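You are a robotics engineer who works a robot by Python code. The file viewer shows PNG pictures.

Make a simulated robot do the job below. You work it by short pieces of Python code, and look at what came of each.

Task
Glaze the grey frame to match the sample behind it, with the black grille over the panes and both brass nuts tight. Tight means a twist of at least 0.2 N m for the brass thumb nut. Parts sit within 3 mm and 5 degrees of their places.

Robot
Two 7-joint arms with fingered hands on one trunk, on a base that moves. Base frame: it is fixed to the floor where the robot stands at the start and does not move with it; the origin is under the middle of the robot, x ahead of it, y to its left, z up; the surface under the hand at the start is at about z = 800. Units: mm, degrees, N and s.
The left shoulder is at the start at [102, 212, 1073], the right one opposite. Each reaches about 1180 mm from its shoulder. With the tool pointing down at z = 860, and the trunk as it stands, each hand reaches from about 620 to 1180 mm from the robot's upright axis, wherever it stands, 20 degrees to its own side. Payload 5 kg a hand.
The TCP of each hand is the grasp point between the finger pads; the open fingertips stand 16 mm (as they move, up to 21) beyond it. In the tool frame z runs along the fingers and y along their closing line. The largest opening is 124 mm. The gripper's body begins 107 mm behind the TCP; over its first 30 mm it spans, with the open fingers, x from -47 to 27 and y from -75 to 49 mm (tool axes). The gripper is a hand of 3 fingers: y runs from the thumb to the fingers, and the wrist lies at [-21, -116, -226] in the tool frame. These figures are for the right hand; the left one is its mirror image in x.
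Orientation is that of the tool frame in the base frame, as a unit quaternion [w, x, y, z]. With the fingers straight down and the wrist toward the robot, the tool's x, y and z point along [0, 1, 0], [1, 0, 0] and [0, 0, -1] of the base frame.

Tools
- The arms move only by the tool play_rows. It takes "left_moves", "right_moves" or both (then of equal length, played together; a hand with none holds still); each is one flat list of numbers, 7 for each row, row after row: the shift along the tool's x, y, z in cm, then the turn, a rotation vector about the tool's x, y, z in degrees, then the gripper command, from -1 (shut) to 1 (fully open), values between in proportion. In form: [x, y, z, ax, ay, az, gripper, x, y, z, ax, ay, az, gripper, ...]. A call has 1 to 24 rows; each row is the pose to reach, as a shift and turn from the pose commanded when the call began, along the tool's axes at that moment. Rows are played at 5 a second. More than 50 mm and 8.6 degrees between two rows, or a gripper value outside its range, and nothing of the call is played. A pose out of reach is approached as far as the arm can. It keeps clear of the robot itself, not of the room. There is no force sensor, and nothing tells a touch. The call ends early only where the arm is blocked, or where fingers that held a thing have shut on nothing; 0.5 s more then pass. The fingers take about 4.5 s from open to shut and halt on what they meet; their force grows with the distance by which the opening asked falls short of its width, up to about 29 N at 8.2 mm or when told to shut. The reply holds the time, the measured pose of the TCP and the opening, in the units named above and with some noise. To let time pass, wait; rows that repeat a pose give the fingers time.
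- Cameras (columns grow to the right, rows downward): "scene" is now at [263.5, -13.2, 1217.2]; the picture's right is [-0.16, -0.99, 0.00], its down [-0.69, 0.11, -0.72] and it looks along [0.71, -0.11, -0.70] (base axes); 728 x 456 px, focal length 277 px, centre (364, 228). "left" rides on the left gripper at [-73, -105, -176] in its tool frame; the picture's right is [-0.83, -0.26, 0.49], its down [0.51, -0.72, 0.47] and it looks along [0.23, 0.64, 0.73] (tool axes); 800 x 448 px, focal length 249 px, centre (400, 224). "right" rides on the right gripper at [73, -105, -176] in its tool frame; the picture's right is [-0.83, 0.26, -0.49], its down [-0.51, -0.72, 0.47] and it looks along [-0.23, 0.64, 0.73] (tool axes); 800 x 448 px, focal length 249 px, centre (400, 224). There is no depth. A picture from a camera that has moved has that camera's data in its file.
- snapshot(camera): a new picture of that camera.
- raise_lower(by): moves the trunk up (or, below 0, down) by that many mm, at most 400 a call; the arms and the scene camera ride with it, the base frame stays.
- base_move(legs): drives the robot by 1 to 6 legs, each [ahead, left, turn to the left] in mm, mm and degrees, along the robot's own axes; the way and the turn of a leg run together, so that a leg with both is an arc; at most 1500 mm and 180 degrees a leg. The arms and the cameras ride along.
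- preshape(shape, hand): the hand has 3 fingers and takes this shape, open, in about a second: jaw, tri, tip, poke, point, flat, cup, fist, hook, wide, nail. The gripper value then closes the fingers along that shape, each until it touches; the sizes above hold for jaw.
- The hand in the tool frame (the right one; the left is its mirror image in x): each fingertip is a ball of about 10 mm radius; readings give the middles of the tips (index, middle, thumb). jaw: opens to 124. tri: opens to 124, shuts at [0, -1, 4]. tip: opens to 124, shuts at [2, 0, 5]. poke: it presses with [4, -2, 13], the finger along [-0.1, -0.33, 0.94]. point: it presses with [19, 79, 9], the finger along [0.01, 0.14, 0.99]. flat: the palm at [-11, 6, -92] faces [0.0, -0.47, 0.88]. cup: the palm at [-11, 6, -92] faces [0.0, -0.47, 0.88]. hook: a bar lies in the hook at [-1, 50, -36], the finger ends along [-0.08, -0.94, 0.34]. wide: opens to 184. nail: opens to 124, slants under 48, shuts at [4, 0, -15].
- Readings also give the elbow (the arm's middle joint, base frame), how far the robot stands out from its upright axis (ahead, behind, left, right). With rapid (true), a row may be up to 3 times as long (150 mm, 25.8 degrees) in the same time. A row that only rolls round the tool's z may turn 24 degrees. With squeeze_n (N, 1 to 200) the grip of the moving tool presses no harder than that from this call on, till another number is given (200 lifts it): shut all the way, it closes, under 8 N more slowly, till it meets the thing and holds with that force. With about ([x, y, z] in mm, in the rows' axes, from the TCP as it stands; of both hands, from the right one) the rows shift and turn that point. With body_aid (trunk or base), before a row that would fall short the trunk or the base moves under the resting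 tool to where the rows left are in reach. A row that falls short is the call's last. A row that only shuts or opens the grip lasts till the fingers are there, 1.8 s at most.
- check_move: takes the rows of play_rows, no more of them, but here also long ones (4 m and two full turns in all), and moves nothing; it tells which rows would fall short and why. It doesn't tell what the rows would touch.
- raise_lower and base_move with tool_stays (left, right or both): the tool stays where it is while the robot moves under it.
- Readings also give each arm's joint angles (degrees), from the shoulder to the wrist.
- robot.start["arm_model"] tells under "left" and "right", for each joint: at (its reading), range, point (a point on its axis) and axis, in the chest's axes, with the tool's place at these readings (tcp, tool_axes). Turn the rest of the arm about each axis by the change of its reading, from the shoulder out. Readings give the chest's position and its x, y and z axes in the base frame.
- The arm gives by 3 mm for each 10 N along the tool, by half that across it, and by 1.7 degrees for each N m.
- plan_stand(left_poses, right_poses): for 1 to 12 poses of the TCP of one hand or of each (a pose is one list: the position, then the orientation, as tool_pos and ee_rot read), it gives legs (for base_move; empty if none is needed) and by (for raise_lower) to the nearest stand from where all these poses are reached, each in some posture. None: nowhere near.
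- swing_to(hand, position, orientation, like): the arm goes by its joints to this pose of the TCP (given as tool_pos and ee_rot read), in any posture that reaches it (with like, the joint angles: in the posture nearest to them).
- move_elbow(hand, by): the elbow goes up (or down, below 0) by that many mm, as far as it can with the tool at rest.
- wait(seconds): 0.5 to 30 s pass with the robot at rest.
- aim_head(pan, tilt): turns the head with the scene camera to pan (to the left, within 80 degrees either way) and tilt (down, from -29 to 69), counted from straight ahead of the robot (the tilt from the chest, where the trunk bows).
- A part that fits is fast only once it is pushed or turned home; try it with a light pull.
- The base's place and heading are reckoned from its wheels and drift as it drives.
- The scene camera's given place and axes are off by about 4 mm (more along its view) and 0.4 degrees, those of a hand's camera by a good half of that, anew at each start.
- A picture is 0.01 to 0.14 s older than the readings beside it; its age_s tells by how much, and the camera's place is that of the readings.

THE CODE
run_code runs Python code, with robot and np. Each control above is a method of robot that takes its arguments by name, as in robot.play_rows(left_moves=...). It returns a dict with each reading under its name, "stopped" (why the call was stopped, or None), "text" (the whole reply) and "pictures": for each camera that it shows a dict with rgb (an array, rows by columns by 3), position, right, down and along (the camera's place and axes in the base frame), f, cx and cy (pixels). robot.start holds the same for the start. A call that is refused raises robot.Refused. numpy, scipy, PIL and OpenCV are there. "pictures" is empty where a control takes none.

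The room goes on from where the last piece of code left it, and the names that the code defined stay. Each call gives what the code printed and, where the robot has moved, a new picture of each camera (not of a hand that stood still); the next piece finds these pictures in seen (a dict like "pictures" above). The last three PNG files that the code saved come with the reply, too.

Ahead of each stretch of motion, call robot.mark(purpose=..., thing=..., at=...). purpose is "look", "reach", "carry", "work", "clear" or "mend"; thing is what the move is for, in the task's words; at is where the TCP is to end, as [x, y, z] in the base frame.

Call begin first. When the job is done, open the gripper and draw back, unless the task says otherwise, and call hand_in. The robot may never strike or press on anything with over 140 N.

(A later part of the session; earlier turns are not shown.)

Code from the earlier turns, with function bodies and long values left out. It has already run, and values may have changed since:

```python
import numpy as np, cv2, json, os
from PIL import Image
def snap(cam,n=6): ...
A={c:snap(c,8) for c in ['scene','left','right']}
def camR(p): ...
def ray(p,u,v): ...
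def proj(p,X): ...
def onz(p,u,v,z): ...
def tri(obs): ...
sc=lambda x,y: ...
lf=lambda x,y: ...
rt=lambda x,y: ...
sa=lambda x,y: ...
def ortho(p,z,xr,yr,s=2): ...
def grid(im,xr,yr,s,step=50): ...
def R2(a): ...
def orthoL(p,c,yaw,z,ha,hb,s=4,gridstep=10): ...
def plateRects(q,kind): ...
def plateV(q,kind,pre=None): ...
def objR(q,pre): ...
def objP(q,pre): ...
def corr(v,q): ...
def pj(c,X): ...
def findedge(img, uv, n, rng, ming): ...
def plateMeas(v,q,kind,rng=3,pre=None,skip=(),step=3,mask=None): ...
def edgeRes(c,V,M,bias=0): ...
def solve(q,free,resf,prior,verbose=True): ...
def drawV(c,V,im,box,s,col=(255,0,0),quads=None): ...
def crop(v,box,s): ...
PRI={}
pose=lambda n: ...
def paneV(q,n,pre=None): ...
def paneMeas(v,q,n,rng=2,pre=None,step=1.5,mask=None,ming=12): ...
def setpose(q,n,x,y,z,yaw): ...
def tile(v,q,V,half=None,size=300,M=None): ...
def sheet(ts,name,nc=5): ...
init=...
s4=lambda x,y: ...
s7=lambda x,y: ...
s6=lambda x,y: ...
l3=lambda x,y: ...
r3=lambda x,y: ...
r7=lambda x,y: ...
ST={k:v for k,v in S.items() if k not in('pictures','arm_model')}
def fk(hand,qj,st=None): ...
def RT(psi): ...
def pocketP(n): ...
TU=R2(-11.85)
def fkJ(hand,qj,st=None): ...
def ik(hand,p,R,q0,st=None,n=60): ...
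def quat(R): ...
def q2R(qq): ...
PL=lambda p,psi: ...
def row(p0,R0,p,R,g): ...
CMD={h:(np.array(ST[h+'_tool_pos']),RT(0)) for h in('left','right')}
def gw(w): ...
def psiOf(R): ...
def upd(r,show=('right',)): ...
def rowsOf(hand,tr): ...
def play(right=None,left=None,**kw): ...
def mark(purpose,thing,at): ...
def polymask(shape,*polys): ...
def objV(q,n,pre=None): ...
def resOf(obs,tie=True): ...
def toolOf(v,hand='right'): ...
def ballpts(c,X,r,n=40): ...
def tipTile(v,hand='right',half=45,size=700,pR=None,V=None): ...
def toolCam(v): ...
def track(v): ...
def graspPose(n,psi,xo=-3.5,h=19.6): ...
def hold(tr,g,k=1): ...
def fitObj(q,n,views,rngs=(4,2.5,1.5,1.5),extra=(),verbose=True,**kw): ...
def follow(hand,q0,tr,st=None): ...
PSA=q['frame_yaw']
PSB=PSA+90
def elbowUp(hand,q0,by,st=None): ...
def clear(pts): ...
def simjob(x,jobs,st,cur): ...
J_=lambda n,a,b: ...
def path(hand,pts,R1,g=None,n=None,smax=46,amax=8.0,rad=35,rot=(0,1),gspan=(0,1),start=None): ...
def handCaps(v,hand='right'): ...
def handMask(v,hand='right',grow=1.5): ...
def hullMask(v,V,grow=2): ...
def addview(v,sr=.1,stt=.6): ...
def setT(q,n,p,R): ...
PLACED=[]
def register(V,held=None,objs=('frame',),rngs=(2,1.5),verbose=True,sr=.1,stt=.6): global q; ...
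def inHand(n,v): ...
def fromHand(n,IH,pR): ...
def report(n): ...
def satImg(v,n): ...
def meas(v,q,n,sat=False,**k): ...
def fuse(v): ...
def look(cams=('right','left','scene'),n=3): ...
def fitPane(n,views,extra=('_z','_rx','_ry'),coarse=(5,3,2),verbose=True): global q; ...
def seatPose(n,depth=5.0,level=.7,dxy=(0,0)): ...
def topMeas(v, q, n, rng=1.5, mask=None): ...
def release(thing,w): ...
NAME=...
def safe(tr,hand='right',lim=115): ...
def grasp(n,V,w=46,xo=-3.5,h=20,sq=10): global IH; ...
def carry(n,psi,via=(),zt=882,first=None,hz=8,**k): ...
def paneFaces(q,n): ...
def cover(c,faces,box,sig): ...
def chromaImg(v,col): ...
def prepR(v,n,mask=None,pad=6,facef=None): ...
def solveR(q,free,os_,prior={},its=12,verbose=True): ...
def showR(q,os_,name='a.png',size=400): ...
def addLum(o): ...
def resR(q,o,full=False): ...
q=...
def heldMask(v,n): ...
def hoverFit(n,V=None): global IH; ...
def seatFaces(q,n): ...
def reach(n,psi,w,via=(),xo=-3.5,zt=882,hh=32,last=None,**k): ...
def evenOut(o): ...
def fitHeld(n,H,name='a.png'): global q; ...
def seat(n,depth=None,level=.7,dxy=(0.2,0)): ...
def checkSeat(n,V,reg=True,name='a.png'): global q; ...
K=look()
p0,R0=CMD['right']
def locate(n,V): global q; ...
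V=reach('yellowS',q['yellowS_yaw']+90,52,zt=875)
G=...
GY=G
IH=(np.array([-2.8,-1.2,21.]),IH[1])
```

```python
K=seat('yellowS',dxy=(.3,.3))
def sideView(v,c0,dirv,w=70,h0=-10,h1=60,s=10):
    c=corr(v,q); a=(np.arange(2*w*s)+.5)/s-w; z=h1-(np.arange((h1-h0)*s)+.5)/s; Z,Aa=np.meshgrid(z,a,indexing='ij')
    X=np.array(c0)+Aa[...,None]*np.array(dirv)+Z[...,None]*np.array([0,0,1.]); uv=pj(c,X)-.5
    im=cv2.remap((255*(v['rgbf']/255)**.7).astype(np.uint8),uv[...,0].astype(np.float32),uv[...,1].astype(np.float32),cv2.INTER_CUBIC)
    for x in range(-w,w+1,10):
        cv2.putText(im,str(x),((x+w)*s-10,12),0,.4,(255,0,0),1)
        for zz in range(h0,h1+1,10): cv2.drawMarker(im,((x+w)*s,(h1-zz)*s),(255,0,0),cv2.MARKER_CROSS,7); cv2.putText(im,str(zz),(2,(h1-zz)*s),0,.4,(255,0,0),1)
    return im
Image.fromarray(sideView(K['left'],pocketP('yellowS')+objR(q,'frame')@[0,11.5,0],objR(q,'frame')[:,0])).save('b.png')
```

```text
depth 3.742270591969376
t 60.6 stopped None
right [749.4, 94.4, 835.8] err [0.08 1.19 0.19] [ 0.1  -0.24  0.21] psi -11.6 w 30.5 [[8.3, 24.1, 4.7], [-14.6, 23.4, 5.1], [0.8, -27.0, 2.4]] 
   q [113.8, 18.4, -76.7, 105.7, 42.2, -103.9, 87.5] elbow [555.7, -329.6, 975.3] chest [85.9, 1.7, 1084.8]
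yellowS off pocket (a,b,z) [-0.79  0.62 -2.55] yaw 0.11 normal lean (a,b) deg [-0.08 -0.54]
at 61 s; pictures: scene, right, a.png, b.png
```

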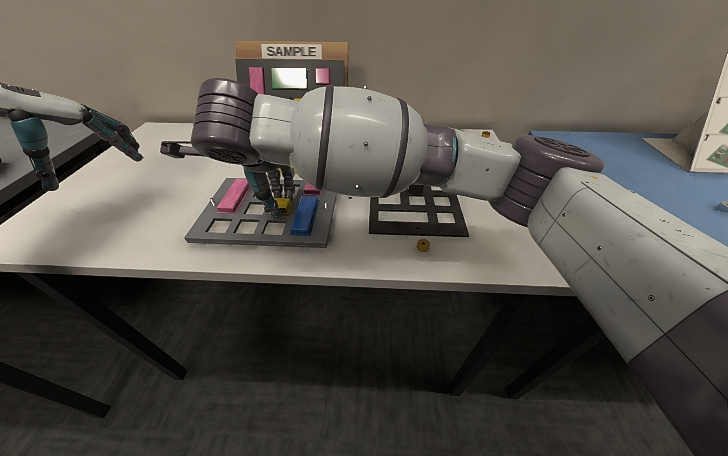

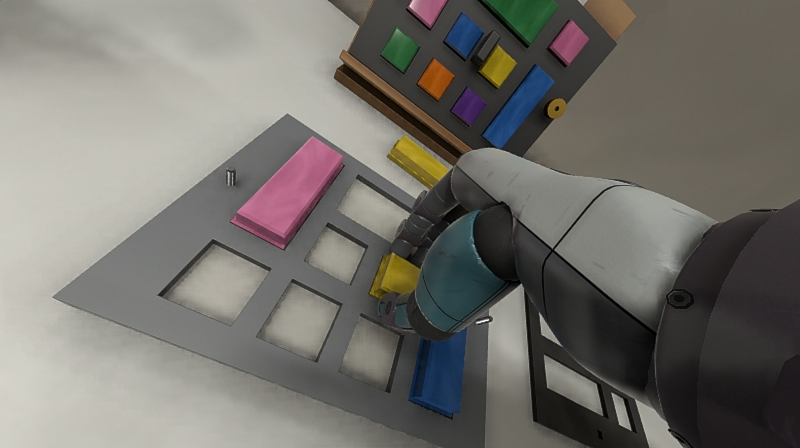

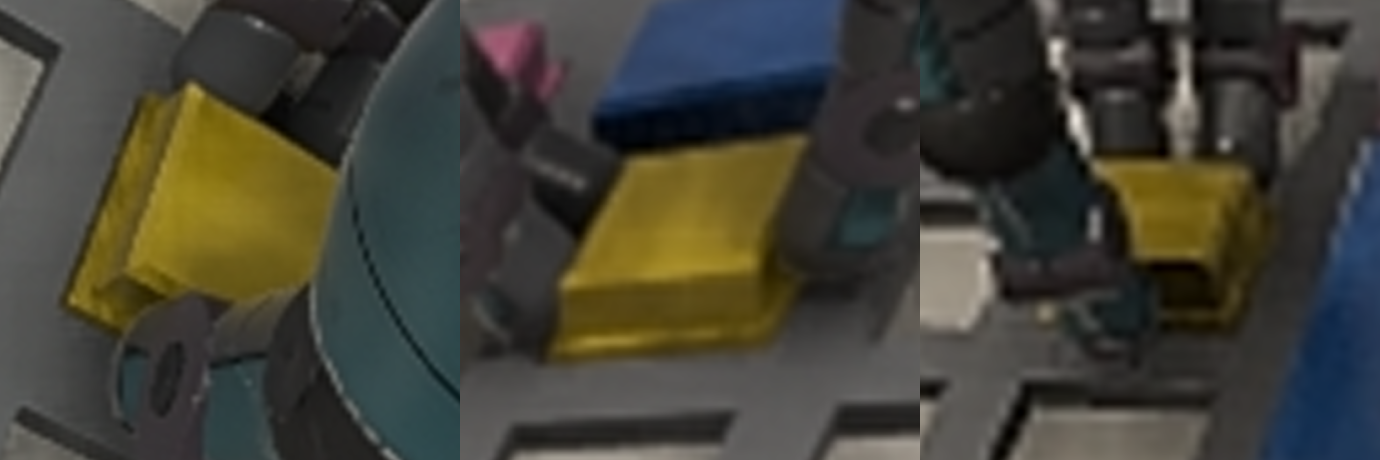

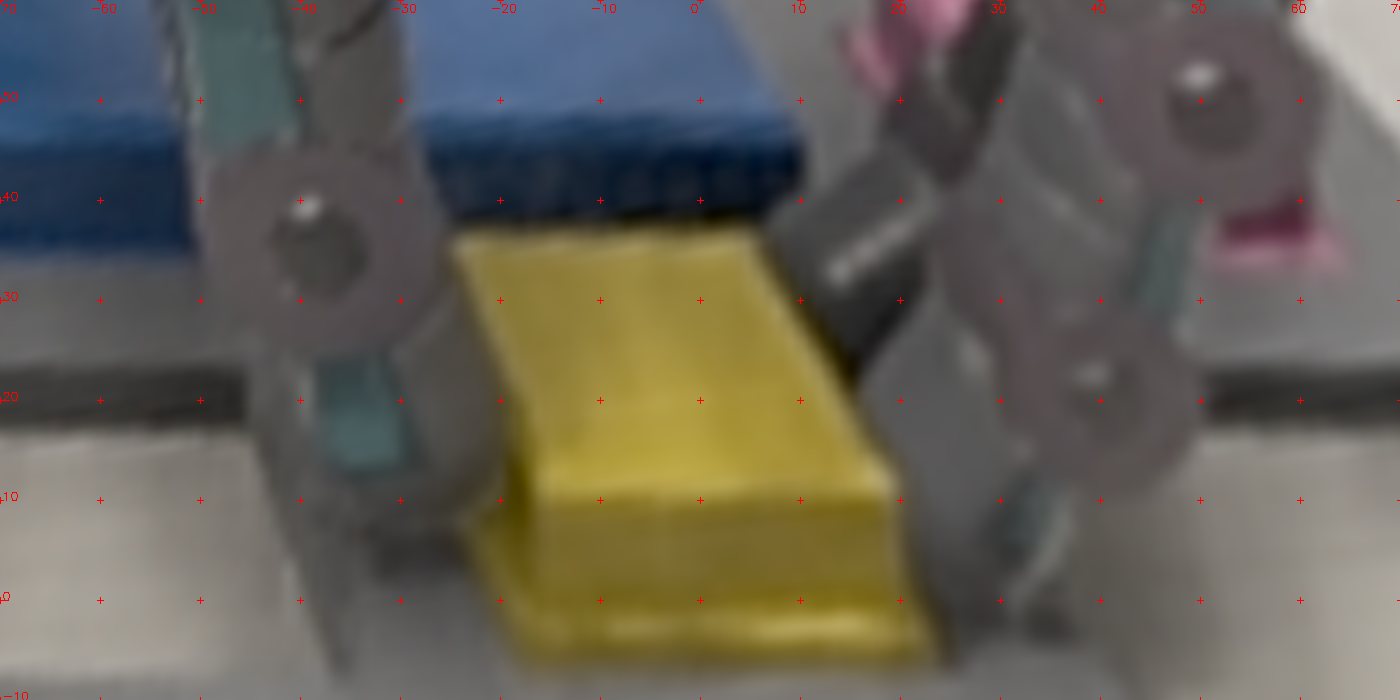

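```python
r=release(NAME['yellowS'],41)
K=look(); checkSeat('yellowS',K)
# refine the far panes from the close view taken at the yellow pane
register({'r':GY['right']},None,('frame','grille'))
for n in ('purpleS','blueS'):
    os_=[prepR(GY['right'],n,handMask(GY['right'])&False if n=='purpleS' else polymask((448,800),[(555,340),(612,388),(700,388),(700,300)]),4),prepR(A['right'],n,None,4),prepR(A['scene'],n,None,3)]
    old=objP(q,n); q=solveR(q,[n+'_x',n+'_y',n+'_yaw'],[addLum(o) for o in os_]); print(objP(q,n)-old)
showR(q,os_,'b.png',260)
for d in ([60,0,0],[70,0,0],[80,0,0]):
    st=dict(ST); st['chest position']=np.array(ST['chest position'])+d; print(d)
    simjob(np.array(ST['right_joint angles']),[J_('blueS',52,PSA),J_('greenL',20.5,PSA),J_('greenS',65,PSB),J_('purpleS',-14,PSA),J_('orangeS',-38.5,PSA)],st,(CMD['right'][0]+d,CMD['right'][1],0))
```

```text
t 61.9 stopped None
right [749.4, 94.4, 835.7] err [0.08 1.19 0.09] [ 0.03 -0.16  0.21] psi -11.6 w 40.7 [[9.1, 30.3, 4.8], [-15.6, 31.6, 4.8], [-0.9, -32.2, 3.9]] 
   q [113.8, 18.4, -76.7, 105.7, 42.2, -103.9, 87.5] elbow [555.7, -329.6, 975.3] chest [85.8, 1.6, 1084.8]
yellowS off pocket (a,b,z) [-0.66  0.53 -5.67] yaw 0.01 normal lean (a,b) deg [-0.79  0.14]
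reg V20right [538, 404] [ 0.08  0.06 -0.02 -0.27 -0.61 -0.46] mad 0.14
purpleS_x=1015.82±0.05, purpleS_y=-156.68±0.05, purpleS_yaw=-13.42±0.15 rms 0.42
[0.42 0.06 0.  ]
blueS_x=1109.75±0.08, blueS_y=-160.14±0.06, blueS_yaw=51.80±0.24 rms 0.62
[0.69 0.21 0.  ]
[60, 0, 0]
   blueS clear 170 err 0.0 [117.  19. -61.  37.  88. -68. -41.] [ 114.   13.  -78.  108.   42. -108.   94.] [ 625. -284.  971.]
   greenL clear 172 err 0.0 [111.  49. -64.  67.  79. -61.  -7.] [ 114.   17.  -77.  104.   42. -102.   88.] [ 619. -320.  977.]
   greenS clear 157 err 0.0 [112.  35. -62.  57.  96. -74. -49.] [111.  18. -74. 103.  76. -67.   4.] [ 614. -322.  958.]
   purpleS clear 160 err 0.0 [114.  33. -72.  83.  45. -80.  61.] [ 112.   18.  -78.  121.   44. -114.  100.] [ 614. -325.  961.]
   orangeS clear 162 err 0.0 [110.  64. -71.  96.  48. -82.  71.] [ 115.   12.  -81.  114.   45. -112.  102.] [ 629. -272.  981.]
[70, 0, 0]
   blueS clear 168 err 0.0 [116.  21. -62.  42.  87. -68. -39.] [ 113.   13.  -78.  109.   42. -109.   95.] [ 634. -284.  969.]
   greenL clear 171 err 0.0 [110.  50. -64.  69.  79. -61.  -5.] [ 114.   18.  -77.  105.   42. -103.   89.] [ 628. -321.  975.]
   greenS clear 157 err 0.0 [112.  36. -62.  60.  97. -74. -47.] [111.  18. -74. 104.  75. -67.   5.] [ 624. -324.  958.]
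   purpleS clear 160 err 0.0 [113.  34. -72.  85.  45. -81.  62.] [ 113.   18.  -79.  122.   45. -114.  102.] [ 626. -326.  969.]
   orangeS clear 170 err 0.0 [111.  65. -73.  98.  49. -81.  72.] [ 116.   12.  -82.  115.   46. -112.  103.] [ 640. -272.  988.]
[80, 0, 0]
   blueS clear 167 err 0.0 [115.  23. -62.  46.  87. -68. -37.] [ 113.   13.  -78.  110.   42. -110.   96.] [ 644. -284.  968.]
   greenL clear 169 err 0.0 [110.  51. -64.  72.  78. -61.  -4.] [ 114.   18.  -77.  107.   42. -104.   89.] [ 638. -322.  974.]
   greenS clear 157 err 0.0 [111.  38. -62.  63.  97. -74. -46.] [111.  18. -75. 106.  74. -67.   6.] [ 633. -326.  958.]
   purpleS clear 160 err 0.0 [113.  35. -72.  87.  45. -82.  63.] [ 114.   18.  -80.  123.   46. -114.  104.] [ 637. -326.  977.]
   orangeS clear 178 err 0.0 [112.  66. -75. 100.  50. -81.  73.] [ 117.   12.  -83.  116.   47. -112.  105.] [ 651. -272.  995.]
at 62 s; pictures: scene, right, a.png, b.png
```

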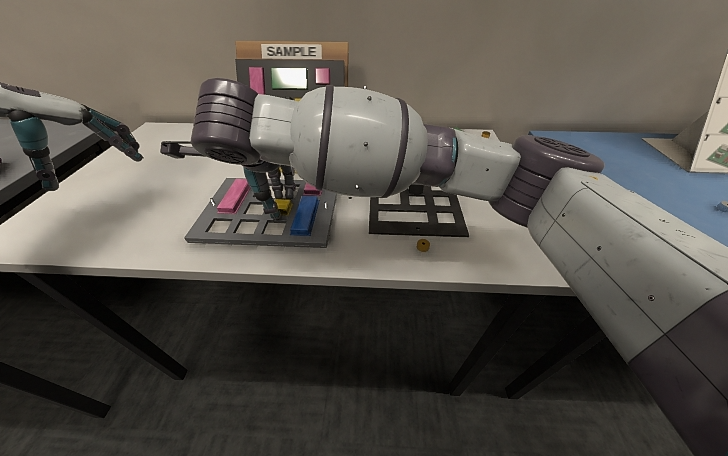

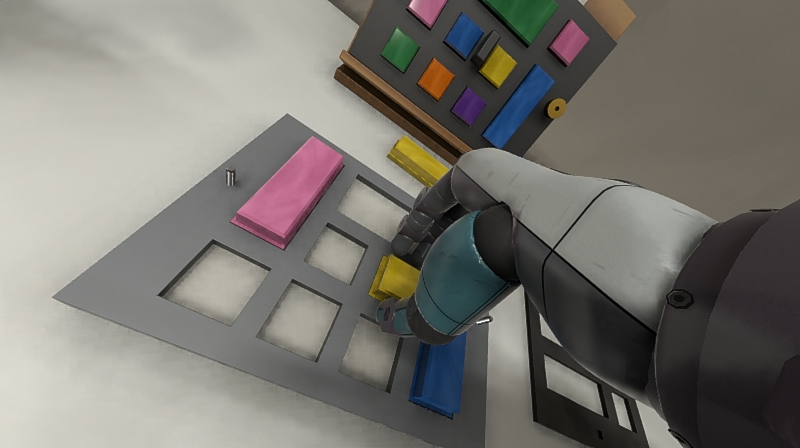

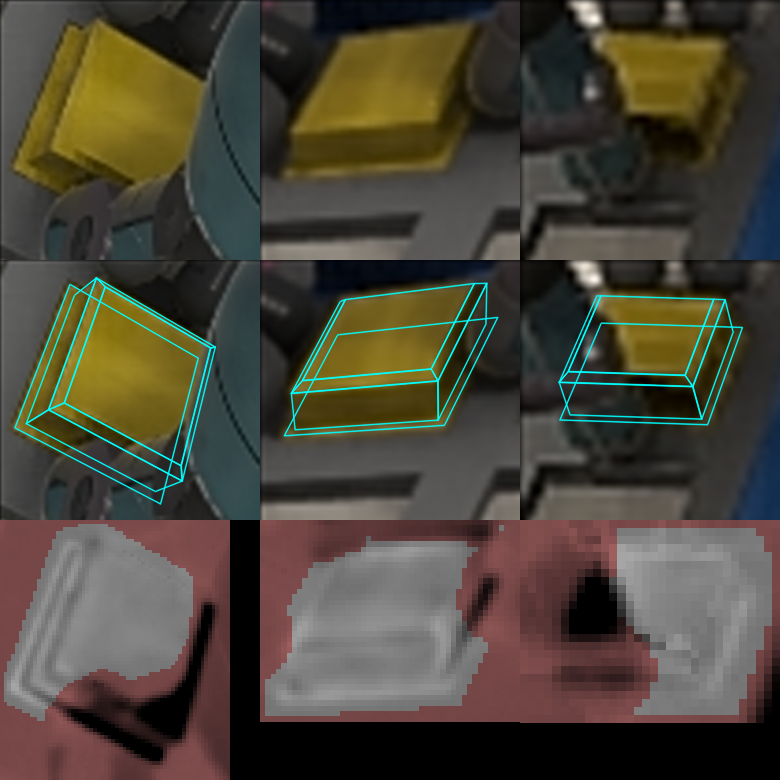

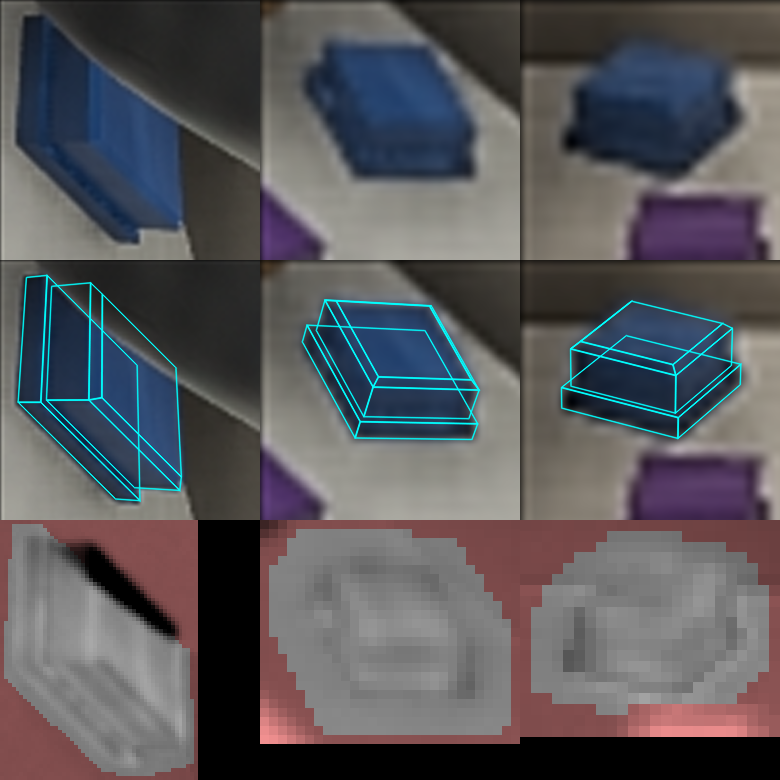

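```python
def seg(a,b,n): return np.linspace(a,b,n)
prof=np.vstack([seg([963,812],[1137,812],40),seg([985,825],[1108.6,1055],60),seg([995,820],[1118,1050],60),seg([958,843],[985,825],8),seg([958,835],[963,800],8)])
prof2=np.vstack([seg([965,845],[1062,1023],50),seg([955,850],[1052,1028],50),seg([1014,934],[992,946],6)])
STAND=np.array([[u,v,z] for u,z in prof for v in np.arange(120,425,10)]+[[u,v,z] for u,z in prof2 for v in np.arange(129,420,10)])@TU.T
def standClear(tr,tips=None):
    best=[]
    for p,R,g in tr:
        w=max((g+1)*62,30); t=tips or [[9,w/2+10,5],[-16,w/2+10,5],[0,-w/2-11,4]]
        v=dict(cam='x',st={'right_tool_pos':p,'right_ee_rot':quat(R),'right_fingertips':t}); m=1e9
        for a,b,r in handCaps(v)+[(R@np.array([-21,-116,-226])+p,R@np.array([-21,-116,-227])+p,60)]:
            d=b-a; s=np.clip((STAND-a)@d/(d@d),0,1); m=min(m,np.linalg.norm(STAND-a-s[:,None]*d,axis=1).min()-r)
        best.append(m)
    return np.array(best).round()
gp,gR=graspPose('blueS',q['blueS_yaw'],-3.5,21.5)
print(standClear([(gp+[0,0,h],gR,gw(50)) for h in (0,10,20,30,40,50,60)]))
p0=CMD['right'][0]; way=np.array([925,-185,885.])
tr=path('right',[[p0[0],p0[1],885],way],45,gw(50),rot=(.05,1),gspan=(.3,.7)); print(standClear(tr+[(way+[65,0,0],RT(45),gw(50))]))
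mark('reach',NAME['blueS'],gp)
play(safe(tr))
Vb=look(('scene',))
r=upd(robot.base_move(legs=[[65,0,0]]),('right','left')); print(r['text'])
```

```text
[ 2.  8. 17. 26. 22. 19. 16.]
[190. 191. 188. 162. 131. 102.  72.  55.  54.  61.  69.  72.  45.]
rows 12 elbow clearance 177 ik err 0.0 [114.  40. -64.  78.  84. -69. -11.]
t 64.7 stopped None
right [926.0, -184.9, 884.6] err [ 1.   0.1 -0.4] [ 0.12 -0.3  -0.03] psi 45.0 w 49.1 [[8.9, 36.2, 4.7], [-14.8, 34.1, 4.7], [0.5, -35.7, 3.8]] 
   q [114.3, 40.1, -64.3, 78.2, 83.5, -68.3, -11.1] elbow [483.0, -494.2, 1004.1] chest [85.6, 1.6, 1085.3]
t 66.3 stopped None
right [990.8, -184.3, 885.8] err [65.8  0.7  0.8] [ 0.12 -0.3  -0.03] psi 45.0 w 49.1 [[8.9, 36.2, 4.7], [-14.8, 34.1, 4.7], [0.5, -35.7, 3.8]] 
   q [114.3, 40.1, -64.3, 78.3, 83.3, -68.3, -10.9] elbow [546.6, -497.1, 1003.6] chest [149.7, -0.5, 1085.5]
left [879.1, 440.2, 916.7] err [64.1  0.2  1.7] [-0.18 -0.19  0.24] psi -49.8 w 123.3 [[-8.8, 70.5, 3.5], [15.4, 70.9, 4.7], [0.5, -71.3, 1.3]] 
   q [93.6, 54.3, -28.1, 83.4, 86.1, -88.4, -32.4] elbow [429.8, 590.1, 938.3] chest [149.7, -0.5, 1085.5]
time_s: 66.3
left_tool_pos: [879.1, 440.2, 916.7]
left_ee_rot: [0.002, 0.939, 0.344, 0.001]
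left_grip_width: 123.3
left_shape: jaw
left_fingertips: [[-8.8, 70.5, 3.5], [15.4, 70.9, 4.7], [0.5, -71.3, 1.3]]
left_joint angles: [93.6, 54.3, -28.1, 83.4, 86.1, -88.4, -32.4]
left_elbow: [429.8, 590.1, 938.3]
right_tool_pos: [990.8, -184.3, 885.8]
right_ee_rot: [0.002, 0.383, 0.924, 0.002]
right_grip_width: 49.1
right_shape: jaw
right_fingertips: [[8.9, 36.2, 4.7], [-14.8, 34.1, 4.7], [0.5, -35.7, 3.8]]
right_joint angles: [114.3, 40.1, -64.3, 78.3, 83.3, -68.3, -10.9]
right_elbow: [546.6, -497.1, 1003.6]
trunk travel left (down, up): [-261.0, 302.0]
robot x, y, heading: [64.5, -1.5, -0.1]
stands out: [1000.0, 299.0, 685.0, 588.0]
chest position: [149.7, -0.5, 1085.5]
chest axes: [[0.801, 0.0004, -0.5987], [-0.0005, 1.0, 0.0], [0.5987, 0.0003, 0.801]]
head pan, tilt: [-9.1, 44.2]
at 66 s; pictures: scene, right, left
```

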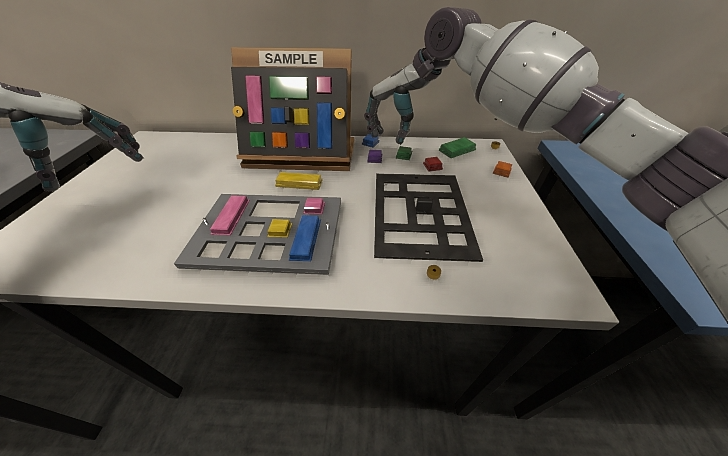

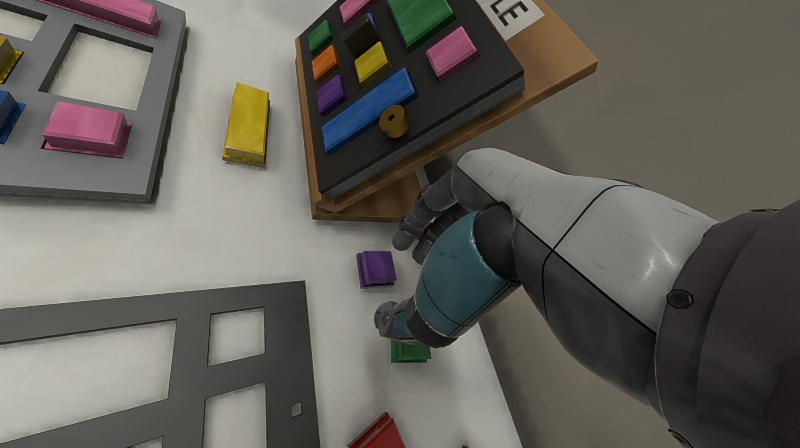

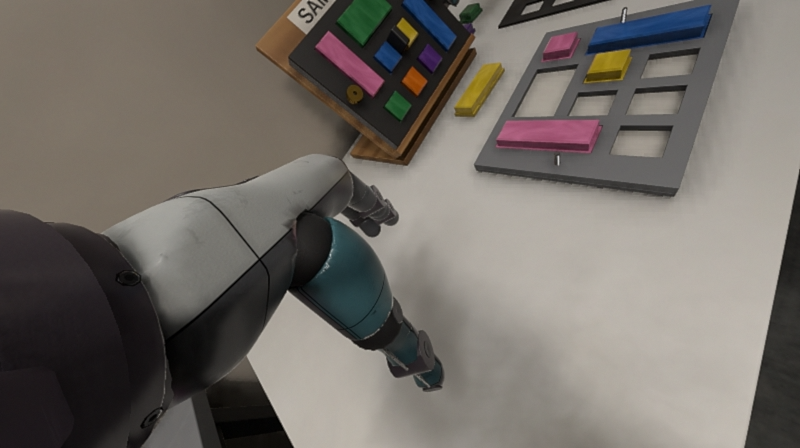

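```python
CMD['right']=(CMD['right'][0]+[65.3,.5,.5],CMD['right'][1]); CMD['left']=(CMD['left'][0]+[65,.5,.5],CMD['left'][1])
W=look()
ALL=list(init)+['frame','grille']
def shifted(q):
    q=dict(q); c0=np.array([800,0,0.])
    for n in ALL:
        p=R2(q['w_yaw'])@(objP(q,n)-c0)+c0+[q['w_x'],q['w_y'],q['w_z']]; setpose(q,n,*p,q[n+'_yaw']+q['w_yaw'])
    return q
q.update(w_x=0,w_y=0,w_z=0,w_yaw=0); PRI['w_z']=(0,.2)
jf=addview(W['right'],.08,.5)+addview(W['left'],.08,.5)+addview(W['scene'],.01,.08)
for rg in (4,2.5,1.5):
    qs=shifted(q); obs=[]
    for v in W.values():
        m=handMask(v)|handMask(v,'left')
        for n in PLACED: m|=hullMask(v,objV(qs,n)[4:],3)
        obs+=[(v,'frame',meas(v,qs,'frame',rng=rg,mask=m,skip=PLACED)),(v,'grille',meas(v,qs,'grille',rng=rg,mask=m))]
    q=solve(q,pose('w')+jf,lambda q:resOf(obs,False)(shifted(q)),PRI,rg==1.5)
print([(len(o[2]),round(float(np.median(abs(resOf([o],False)(shifted(q)))))*.5,2)) for o in obs])
WSH={k:q[k] for k in pose('w')}
toNew=lambda X:(np.asarray(X)-[800,0,0])@R2(WSH['w_yaw']).T+[800+WSH['w_x'],WSH['w_y'],WSH['w_z']]
q=shifted(q); q['tz']+=q['w_z']; STAND=toNew(STAND); PSA=q['frame_yaw'];PSB=PSA+90
def moveView(v):
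    v=dict(v); M=R2(WSH['w_yaw'])@camR(v); v.update(position=toNew(v['position']),right=M[:,0],down=M[:,1],along=M[:,2],R0=M); return v
A2={c:moveView(A[c]) for c in A}
im=crop(W['right'],(280,30,620,300),4); im=(255*(im/255)**.7).astype(np.uint8); c=corr(W['right'],q)
for X in STAND[(STAND@TU)[:,1]<(STAND@TU)[:,1].min()+2]:
    u=(pj(c,X)-[280,30])*4; cv2.circle(im,(int(u[0]),int(u[1])),2,(0,255,255),-1)
Image.fromarray(im).save('a.png')
print(tri([(c,np.array([597,61.5])),(corr(A2['right'],q),r7(1370,38)[1]),(corr(A2['scene'],q),s4(713,49)[1])])[0]@TU,onz(c,312.5,219,q['tz'])@TU,onz(c,395,222,q['tz'])@TU,objP(q,'blueS')@TU)
```

```text
w_x=0.458±0.17, w_y=0.482±0.16, w_z=-0.038±0.13, w_yaw=0.038±0.02, V25right_jr0=-0.081±0.03, V25right_jr1=-0.008±0.04, V25right_jr2=0.060±0.02, V25right_jt0=-0.610±0.20, V25right_jt1=-0.410±0.20, V25right_jt2=0.106±0.24, V25left_jr0=-0.079±0.02, V25left_jr1=-0.010±0.03, V25left_jr2=0.037±0.03, V25left_jt0=0.131±0.29, V25left_jt1=-0.191±0.20, V25left_jt2=0.436±0.27, V25scene_jr0=0.002±0.01, V25scene_jr1=0.001±0.01, V25scene_jr2=-0.002±0.01, V25scene_jt0=0.006±0.08, V25scene_jt1=-0.017±0.08, V25scene_jt2=-0.009±0.08
[(327, 0.17), (417, 0.29), (520, 0.09), (62, 0.08), (268, 0.12), (246, 0.13)]
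[1108.65  122.69 1054.37] [961.18 123.11 800.95] [1074.32  123.75  800.95] [1119.39   71.95  800.95]
at 66 s; pictures: a.png
```

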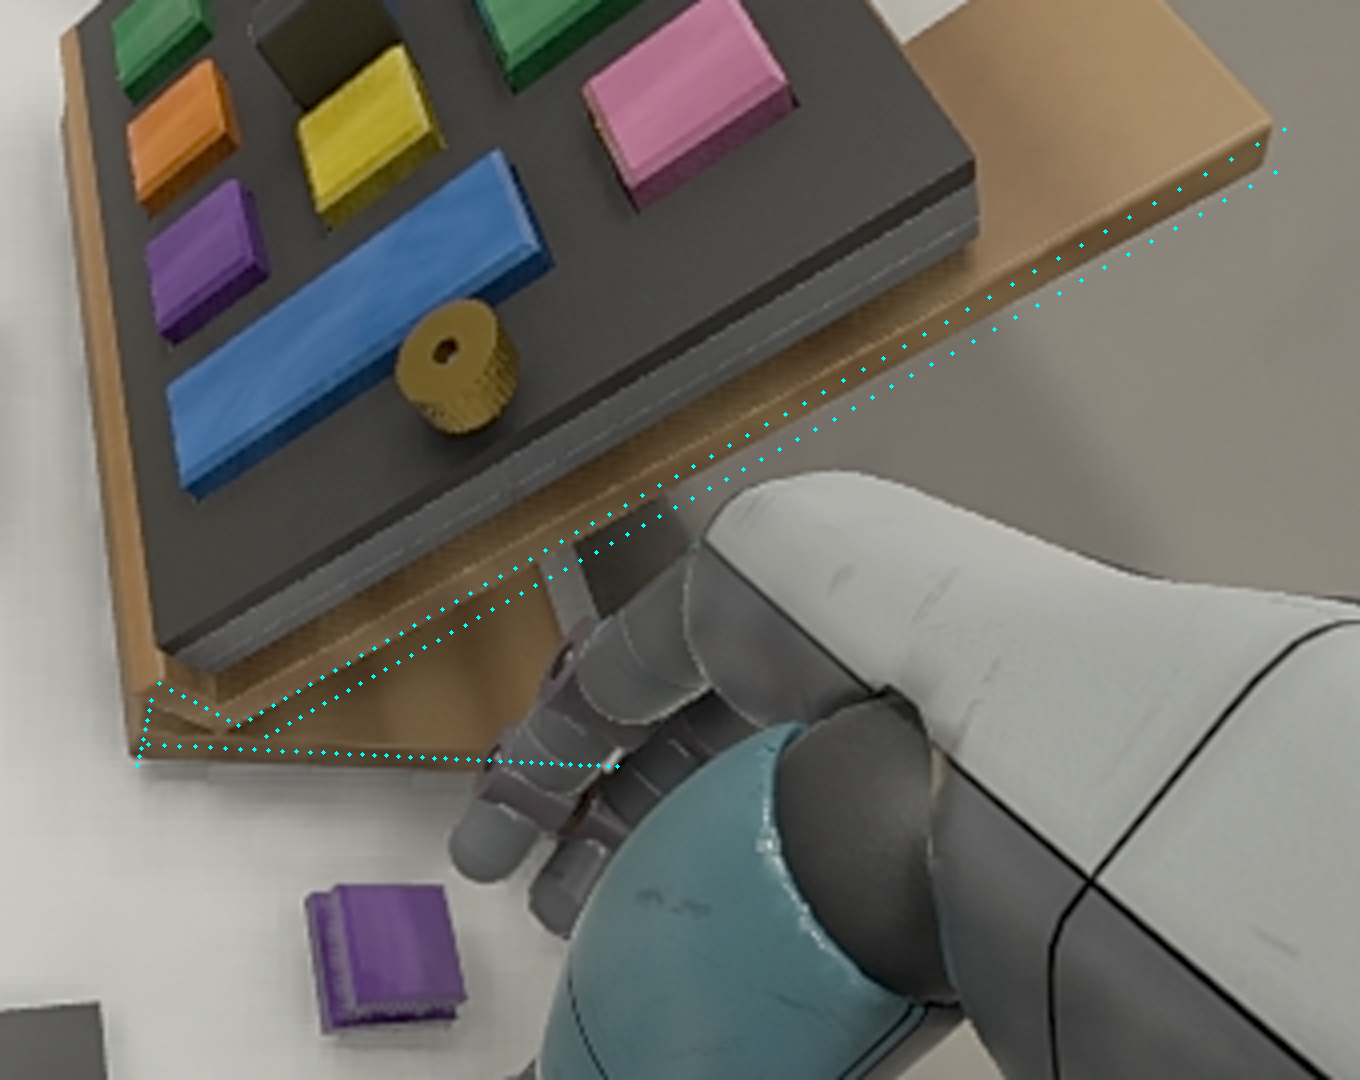

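```python
STAND=STAND+TU@[0,2,0]
gp,gR=graspPose('blueS',q['blueS_yaw'],-3.5,21.5)
print(CMD['right'][0]@TU,gp@TU)
tr=path('right',[TU@[1090,22,868],gp+[0,0,26]],gR,gw(49),n=7,rad=50)
sc_=standClear(tr); print(sc_); assert sc_.min()>18
mark('reach',NAME['blueS'],gp)
play(safe(tr)); V=look(('right','scene')); print(track(V['right'])); locate('blueS',V)
```

```text
[1007.08   22.79  885.5 ] [1116.56   74.12  822.45]
[46. 45. 47. 45. 35. 27. 23.]
rows 7 elbow clearance 204 ik err 0.0 [118.  21. -63.  40.  89. -69. -38.]
t 68.2 stopped None
right [1107.9, -157.9, 849.4] err [-0.09 -1.16  0.95] [ 0.07 -0.15 -0.01] psi 51.8 w 49.1 [[8.9, 34.7, 4.8], [-14.8, 34.1, 4.7], [0.5, -35.7, 3.8]] 
   q [118.2, 21.0, -63.3, 41.1, 88.9, -68.7, -38.0] elbow [622.2, -353.1, 1019.7] chest [151.4, -0.2, 1084.1]
(array([ 0.42, -0.67,  0.67]), array([ 0.19, -0.11, -0.05]))
blueS_x=1110.07±0.07, blueS_y=-160.42±0.06, blueS_yaw=51.66±0.17 rms 0.43
moved [-0.24 -0.97  0.  ]
at 68 s; pictures: scene, right, b.png
```

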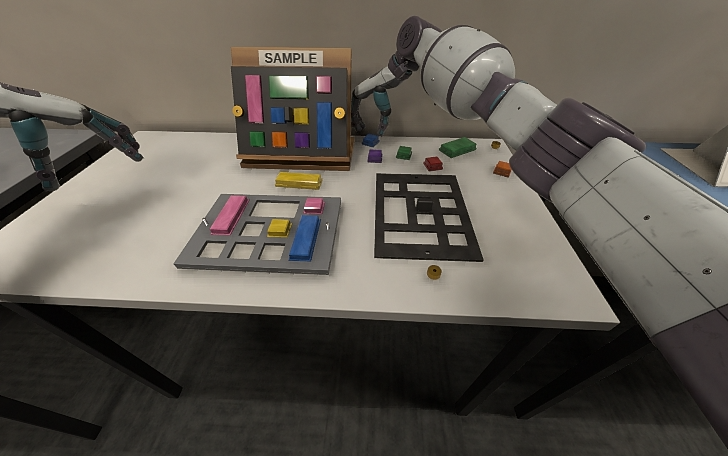

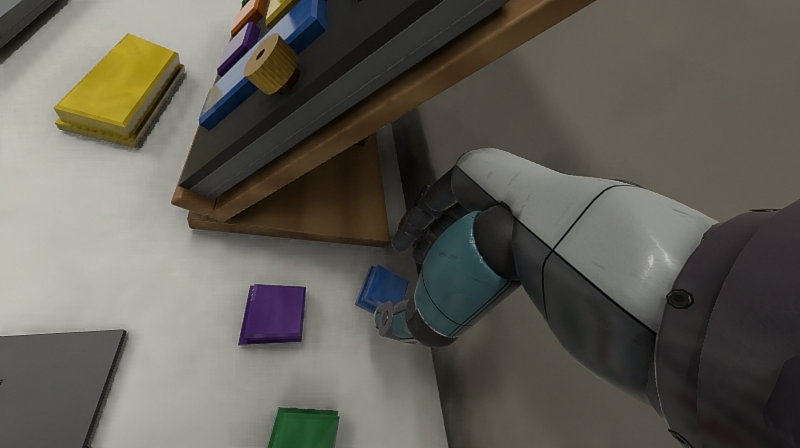

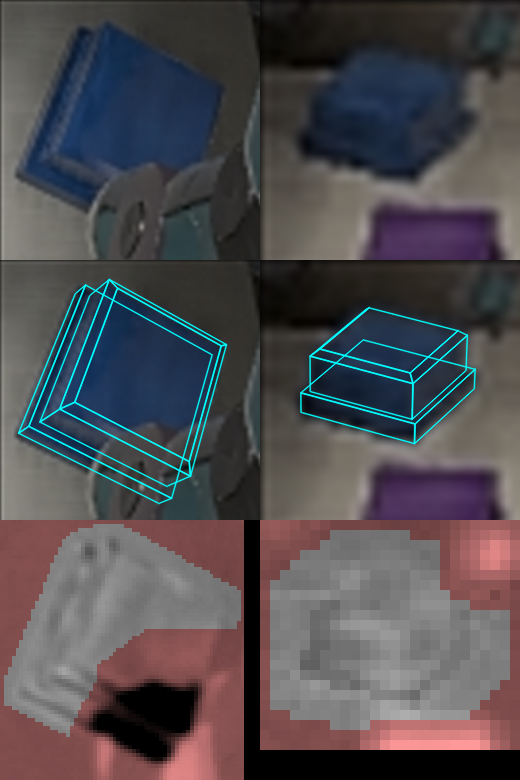

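```python
VB=V
G=grasp('blueS',V,w=45,h=22.2)
p0=CMD['right'][0]; R=RT(PSA); hov=pocketP('blueS')+[0,0,8]-R@IH[0]
viaB=[TU@[1075,15,868],TU@[895,40,878]]
tr=path('right',[p0+[0,0,34],*viaB,[hov[0],hov[1],878],hov],R,rot=(.3,.93)); print(standClear(tr)); print(np.array([t[0]@TU for t in tr]).round())
```

```text
t 69.5 stopped None
right [1108.0, -157.7, 823.3] err [ 0.35 -1.06  0.82] [ 0.03 -0.25  0.06] psi 51.7 w 45.8 [[9.2, 32.4, 5.5], [-15.1, 32.3, 4.6], [-0.3, -32.6, 2.7]] 
   q [116.3, 21.1, -62.9, 41.3, 88.2, -67.2, -38.5] elbow [621.0, -350.7, 1003.6] chest [151.4, -0.1, 1084.1]
t 71.1 stopped None
right [1108.0, -157.9, 822.9] err [ 0.35 -1.26  0.42] [ 0.18 -0.18  0.06] psi 51.7 w 30.5 [[8.6, 24.4, 4.8], [-14.9, 25.8, 5.3], [-0.4, -26.8, 3.5]] 
   q [116.3, 21.1, -62.9, 41.3, 88.3, -67.2, -38.6] elbow [621.0, -350.7, 1003.6] chest [151.4, -0.1, 1084.1]
in hand [-3.29 -0.98 21.5 ]
[ 13.  21.  30.  48.  49.  51.  54.  57.  62.  70.  88. 110. 134. 158. 182. 195. 195. 194.]
[[1116.   74.  827.]
 [1116.   74.  840.]
 [1106.   60.  857.]
 [1078.   30.  866.]
 [1037.   22.  870.]
 [ 995.   26.  872.]
 [ 952.   32.  875.]
 [ 912.   47.  877.]
 [ 878.   72.  878.]
 [ 851.  105.  878.]
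 [ 826.  140.  878.]
 [ 802.  176.  878.]
 [ 778.  211.  878.]
 [ 754.  246.  878.]
 [ 730.  282.  875.]
 [ 716.  302.  864.]
 [ 714.  304.  851.]
 [ 714.  304.  847.]]
at 71 s; pictures: scene, right, a.png
```

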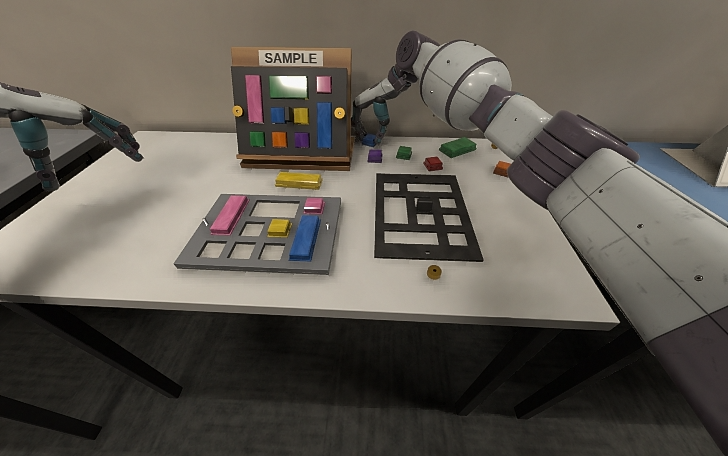

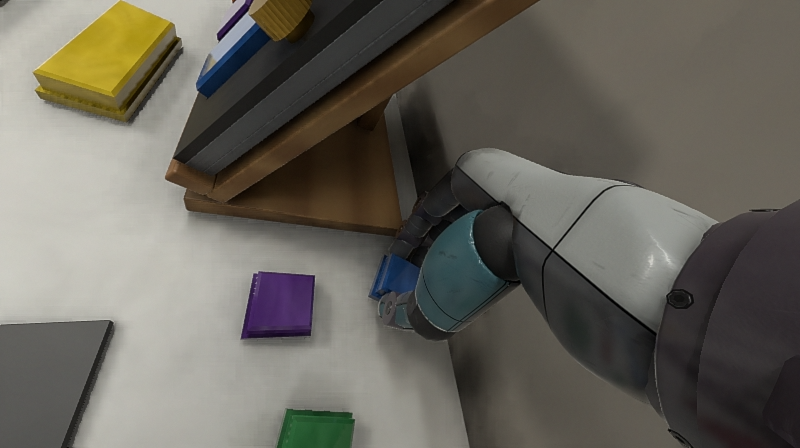

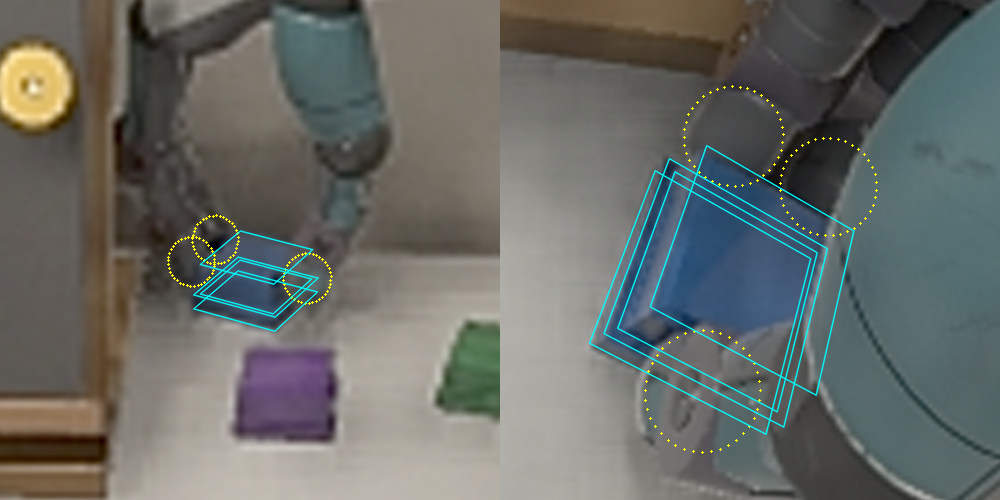

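```python
GB=G
mark('carry',NAME['blueS'],hov-[0,0,12]); play(safe(tr)); H=hoverFit('blueS')
```

```text
rows 18 elbow clearance 170 ik err 0.0 [ 113.   12.  -76.  108.   42. -110.   93.]
t 75.2 stopped None
right [761.0, 152.7, 845.2] err [-0.58  1.63 -1.69] [-0.05 -0.48 -0.08] psi -11.9 w 28.4 [[8.7, 24.2, 5.0], [-14.9, 25.8, 5.3], [0.1, -27.5, 4.5]] 
   q [122.3, 13.4, -85.6, 108.0, 49.9, -103.3, 100.2] elbow [639.5, -286.7, 1035.5] chest [151.5, 0.1, 1083.6]
reg V28right [323] [ 0.05 -0.01 -0.06  0.42 -0.33 -0.24] mad 0.10
reg V28left [348] [-0.01  0.03 -0.03 -0.05  0.55 -0.68] mad 0.11
reg V28scene [225] [-0.   -0.   -0.04  0.03 -0.19  0.07] mad 0.12
blueS_x=760.96±0.11, blueS_y=149.17±0.13, blueS_z=824.16±0.10, blueS_yaw=-10.31±0.21, blueS_rx=-0.24±0.22, blueS_ry=-2.45±0.33 rms 0.40
blueS_x=760.74±0.09, blueS_y=149.43±0.09, blueS_z=824.24±0.08, blueS_yaw=-10.35±0.17, blueS_rx=-0.45±0.17, blueS_ry=-2.18±0.22 rms 0.47
blueS off pocket (a,b,z) [0.49 1.52 6.85] yaw 1.42 normal lean (a,b) deg [-2.19  0.39]
in hand [-3.29 -0.08 20.74] track (array([-0.26,  1.56, -1.9 ]), array([ 0.02, -0.5 , -0.04]))
at 75 s; pictures: scene, right, a.png
```

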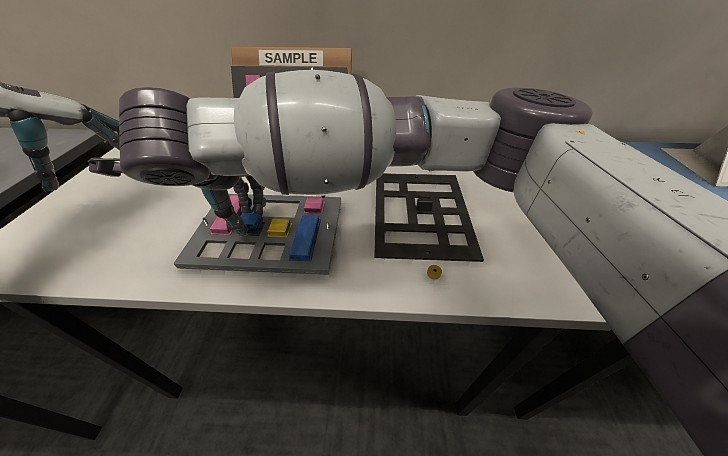

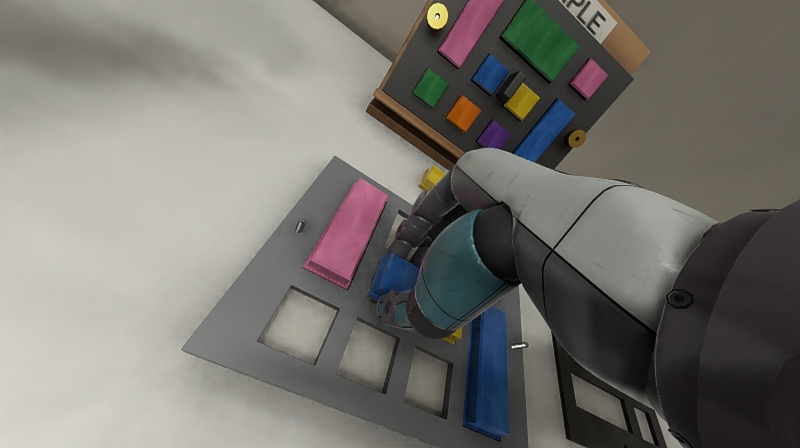

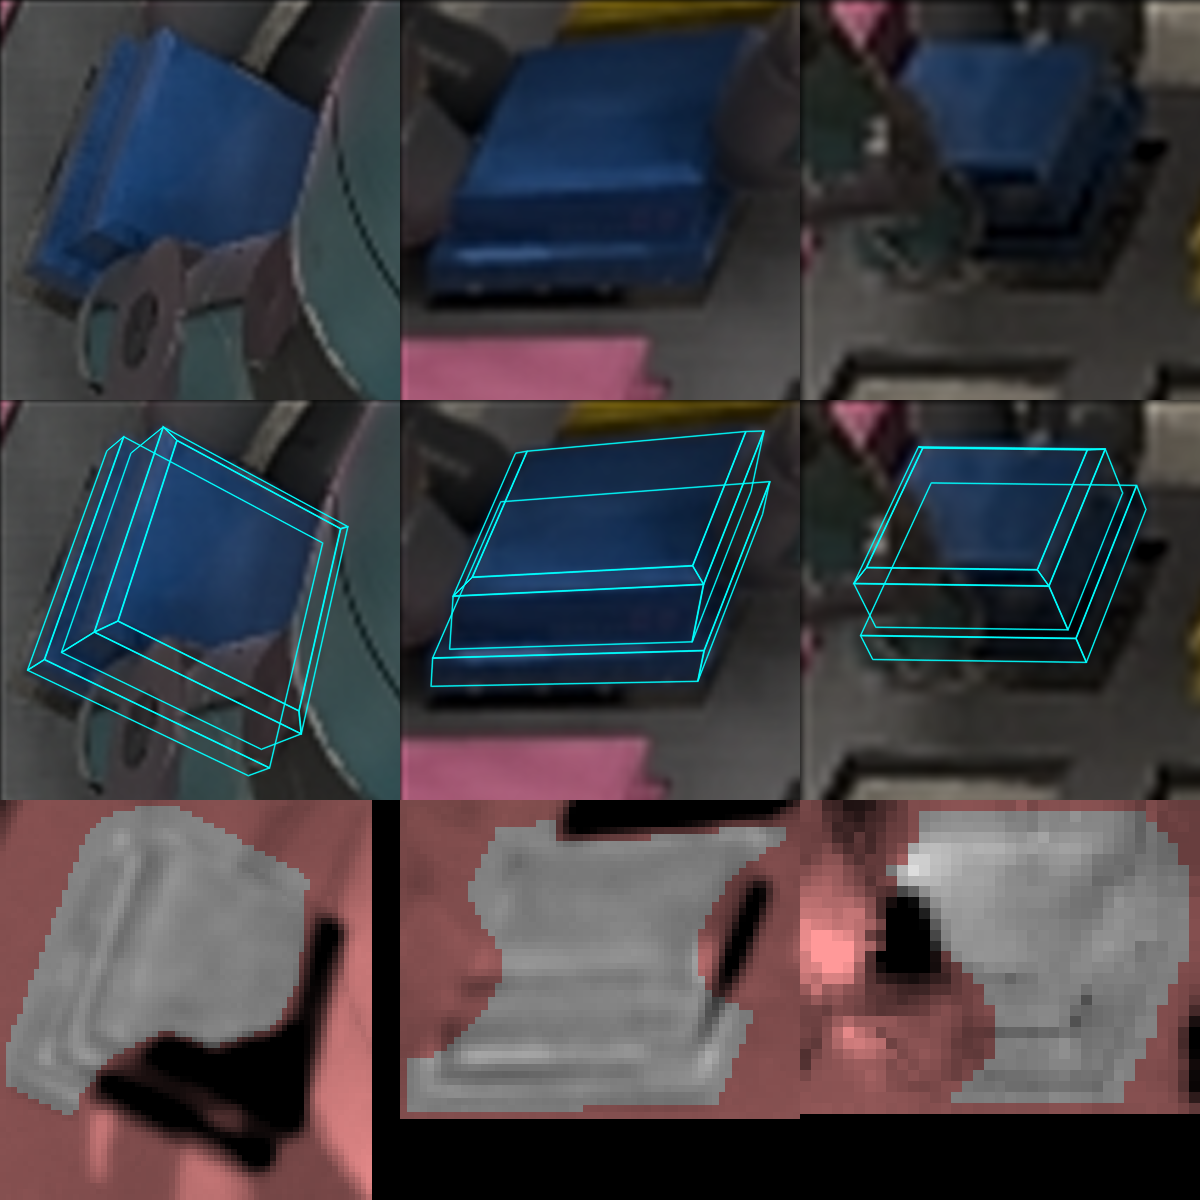

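```python
K=seat('blueS',dxy=(.2,0))
```

```text
depth 3.740932523389535
t 76.2 stopped None
right [761.7, 149.4, 835.5] err [ 0.11  0.02 -0.79] [ 0.14 -0.54 -0.13] psi -13.3 w 28.4 [[9.3, 23.2, 4.5], [-14.9, 25.8, 5.3], [0.1, -27.5, 4.5]] 
   q [121.1, 13.6, -85.2, 107.4, 50.2, -103.3, 101.1] elbow [641.2, -290.2, 1027.3] chest [151.5, -0.1, 1083.6]
blueS off pocket (a,b,z) [ 1.34 -1.11 -2.7 ] yaw -0.04 normal lean (a,b) deg [-0.69 -0.04]
at 76 s; pictures: scene, right, a.png
```

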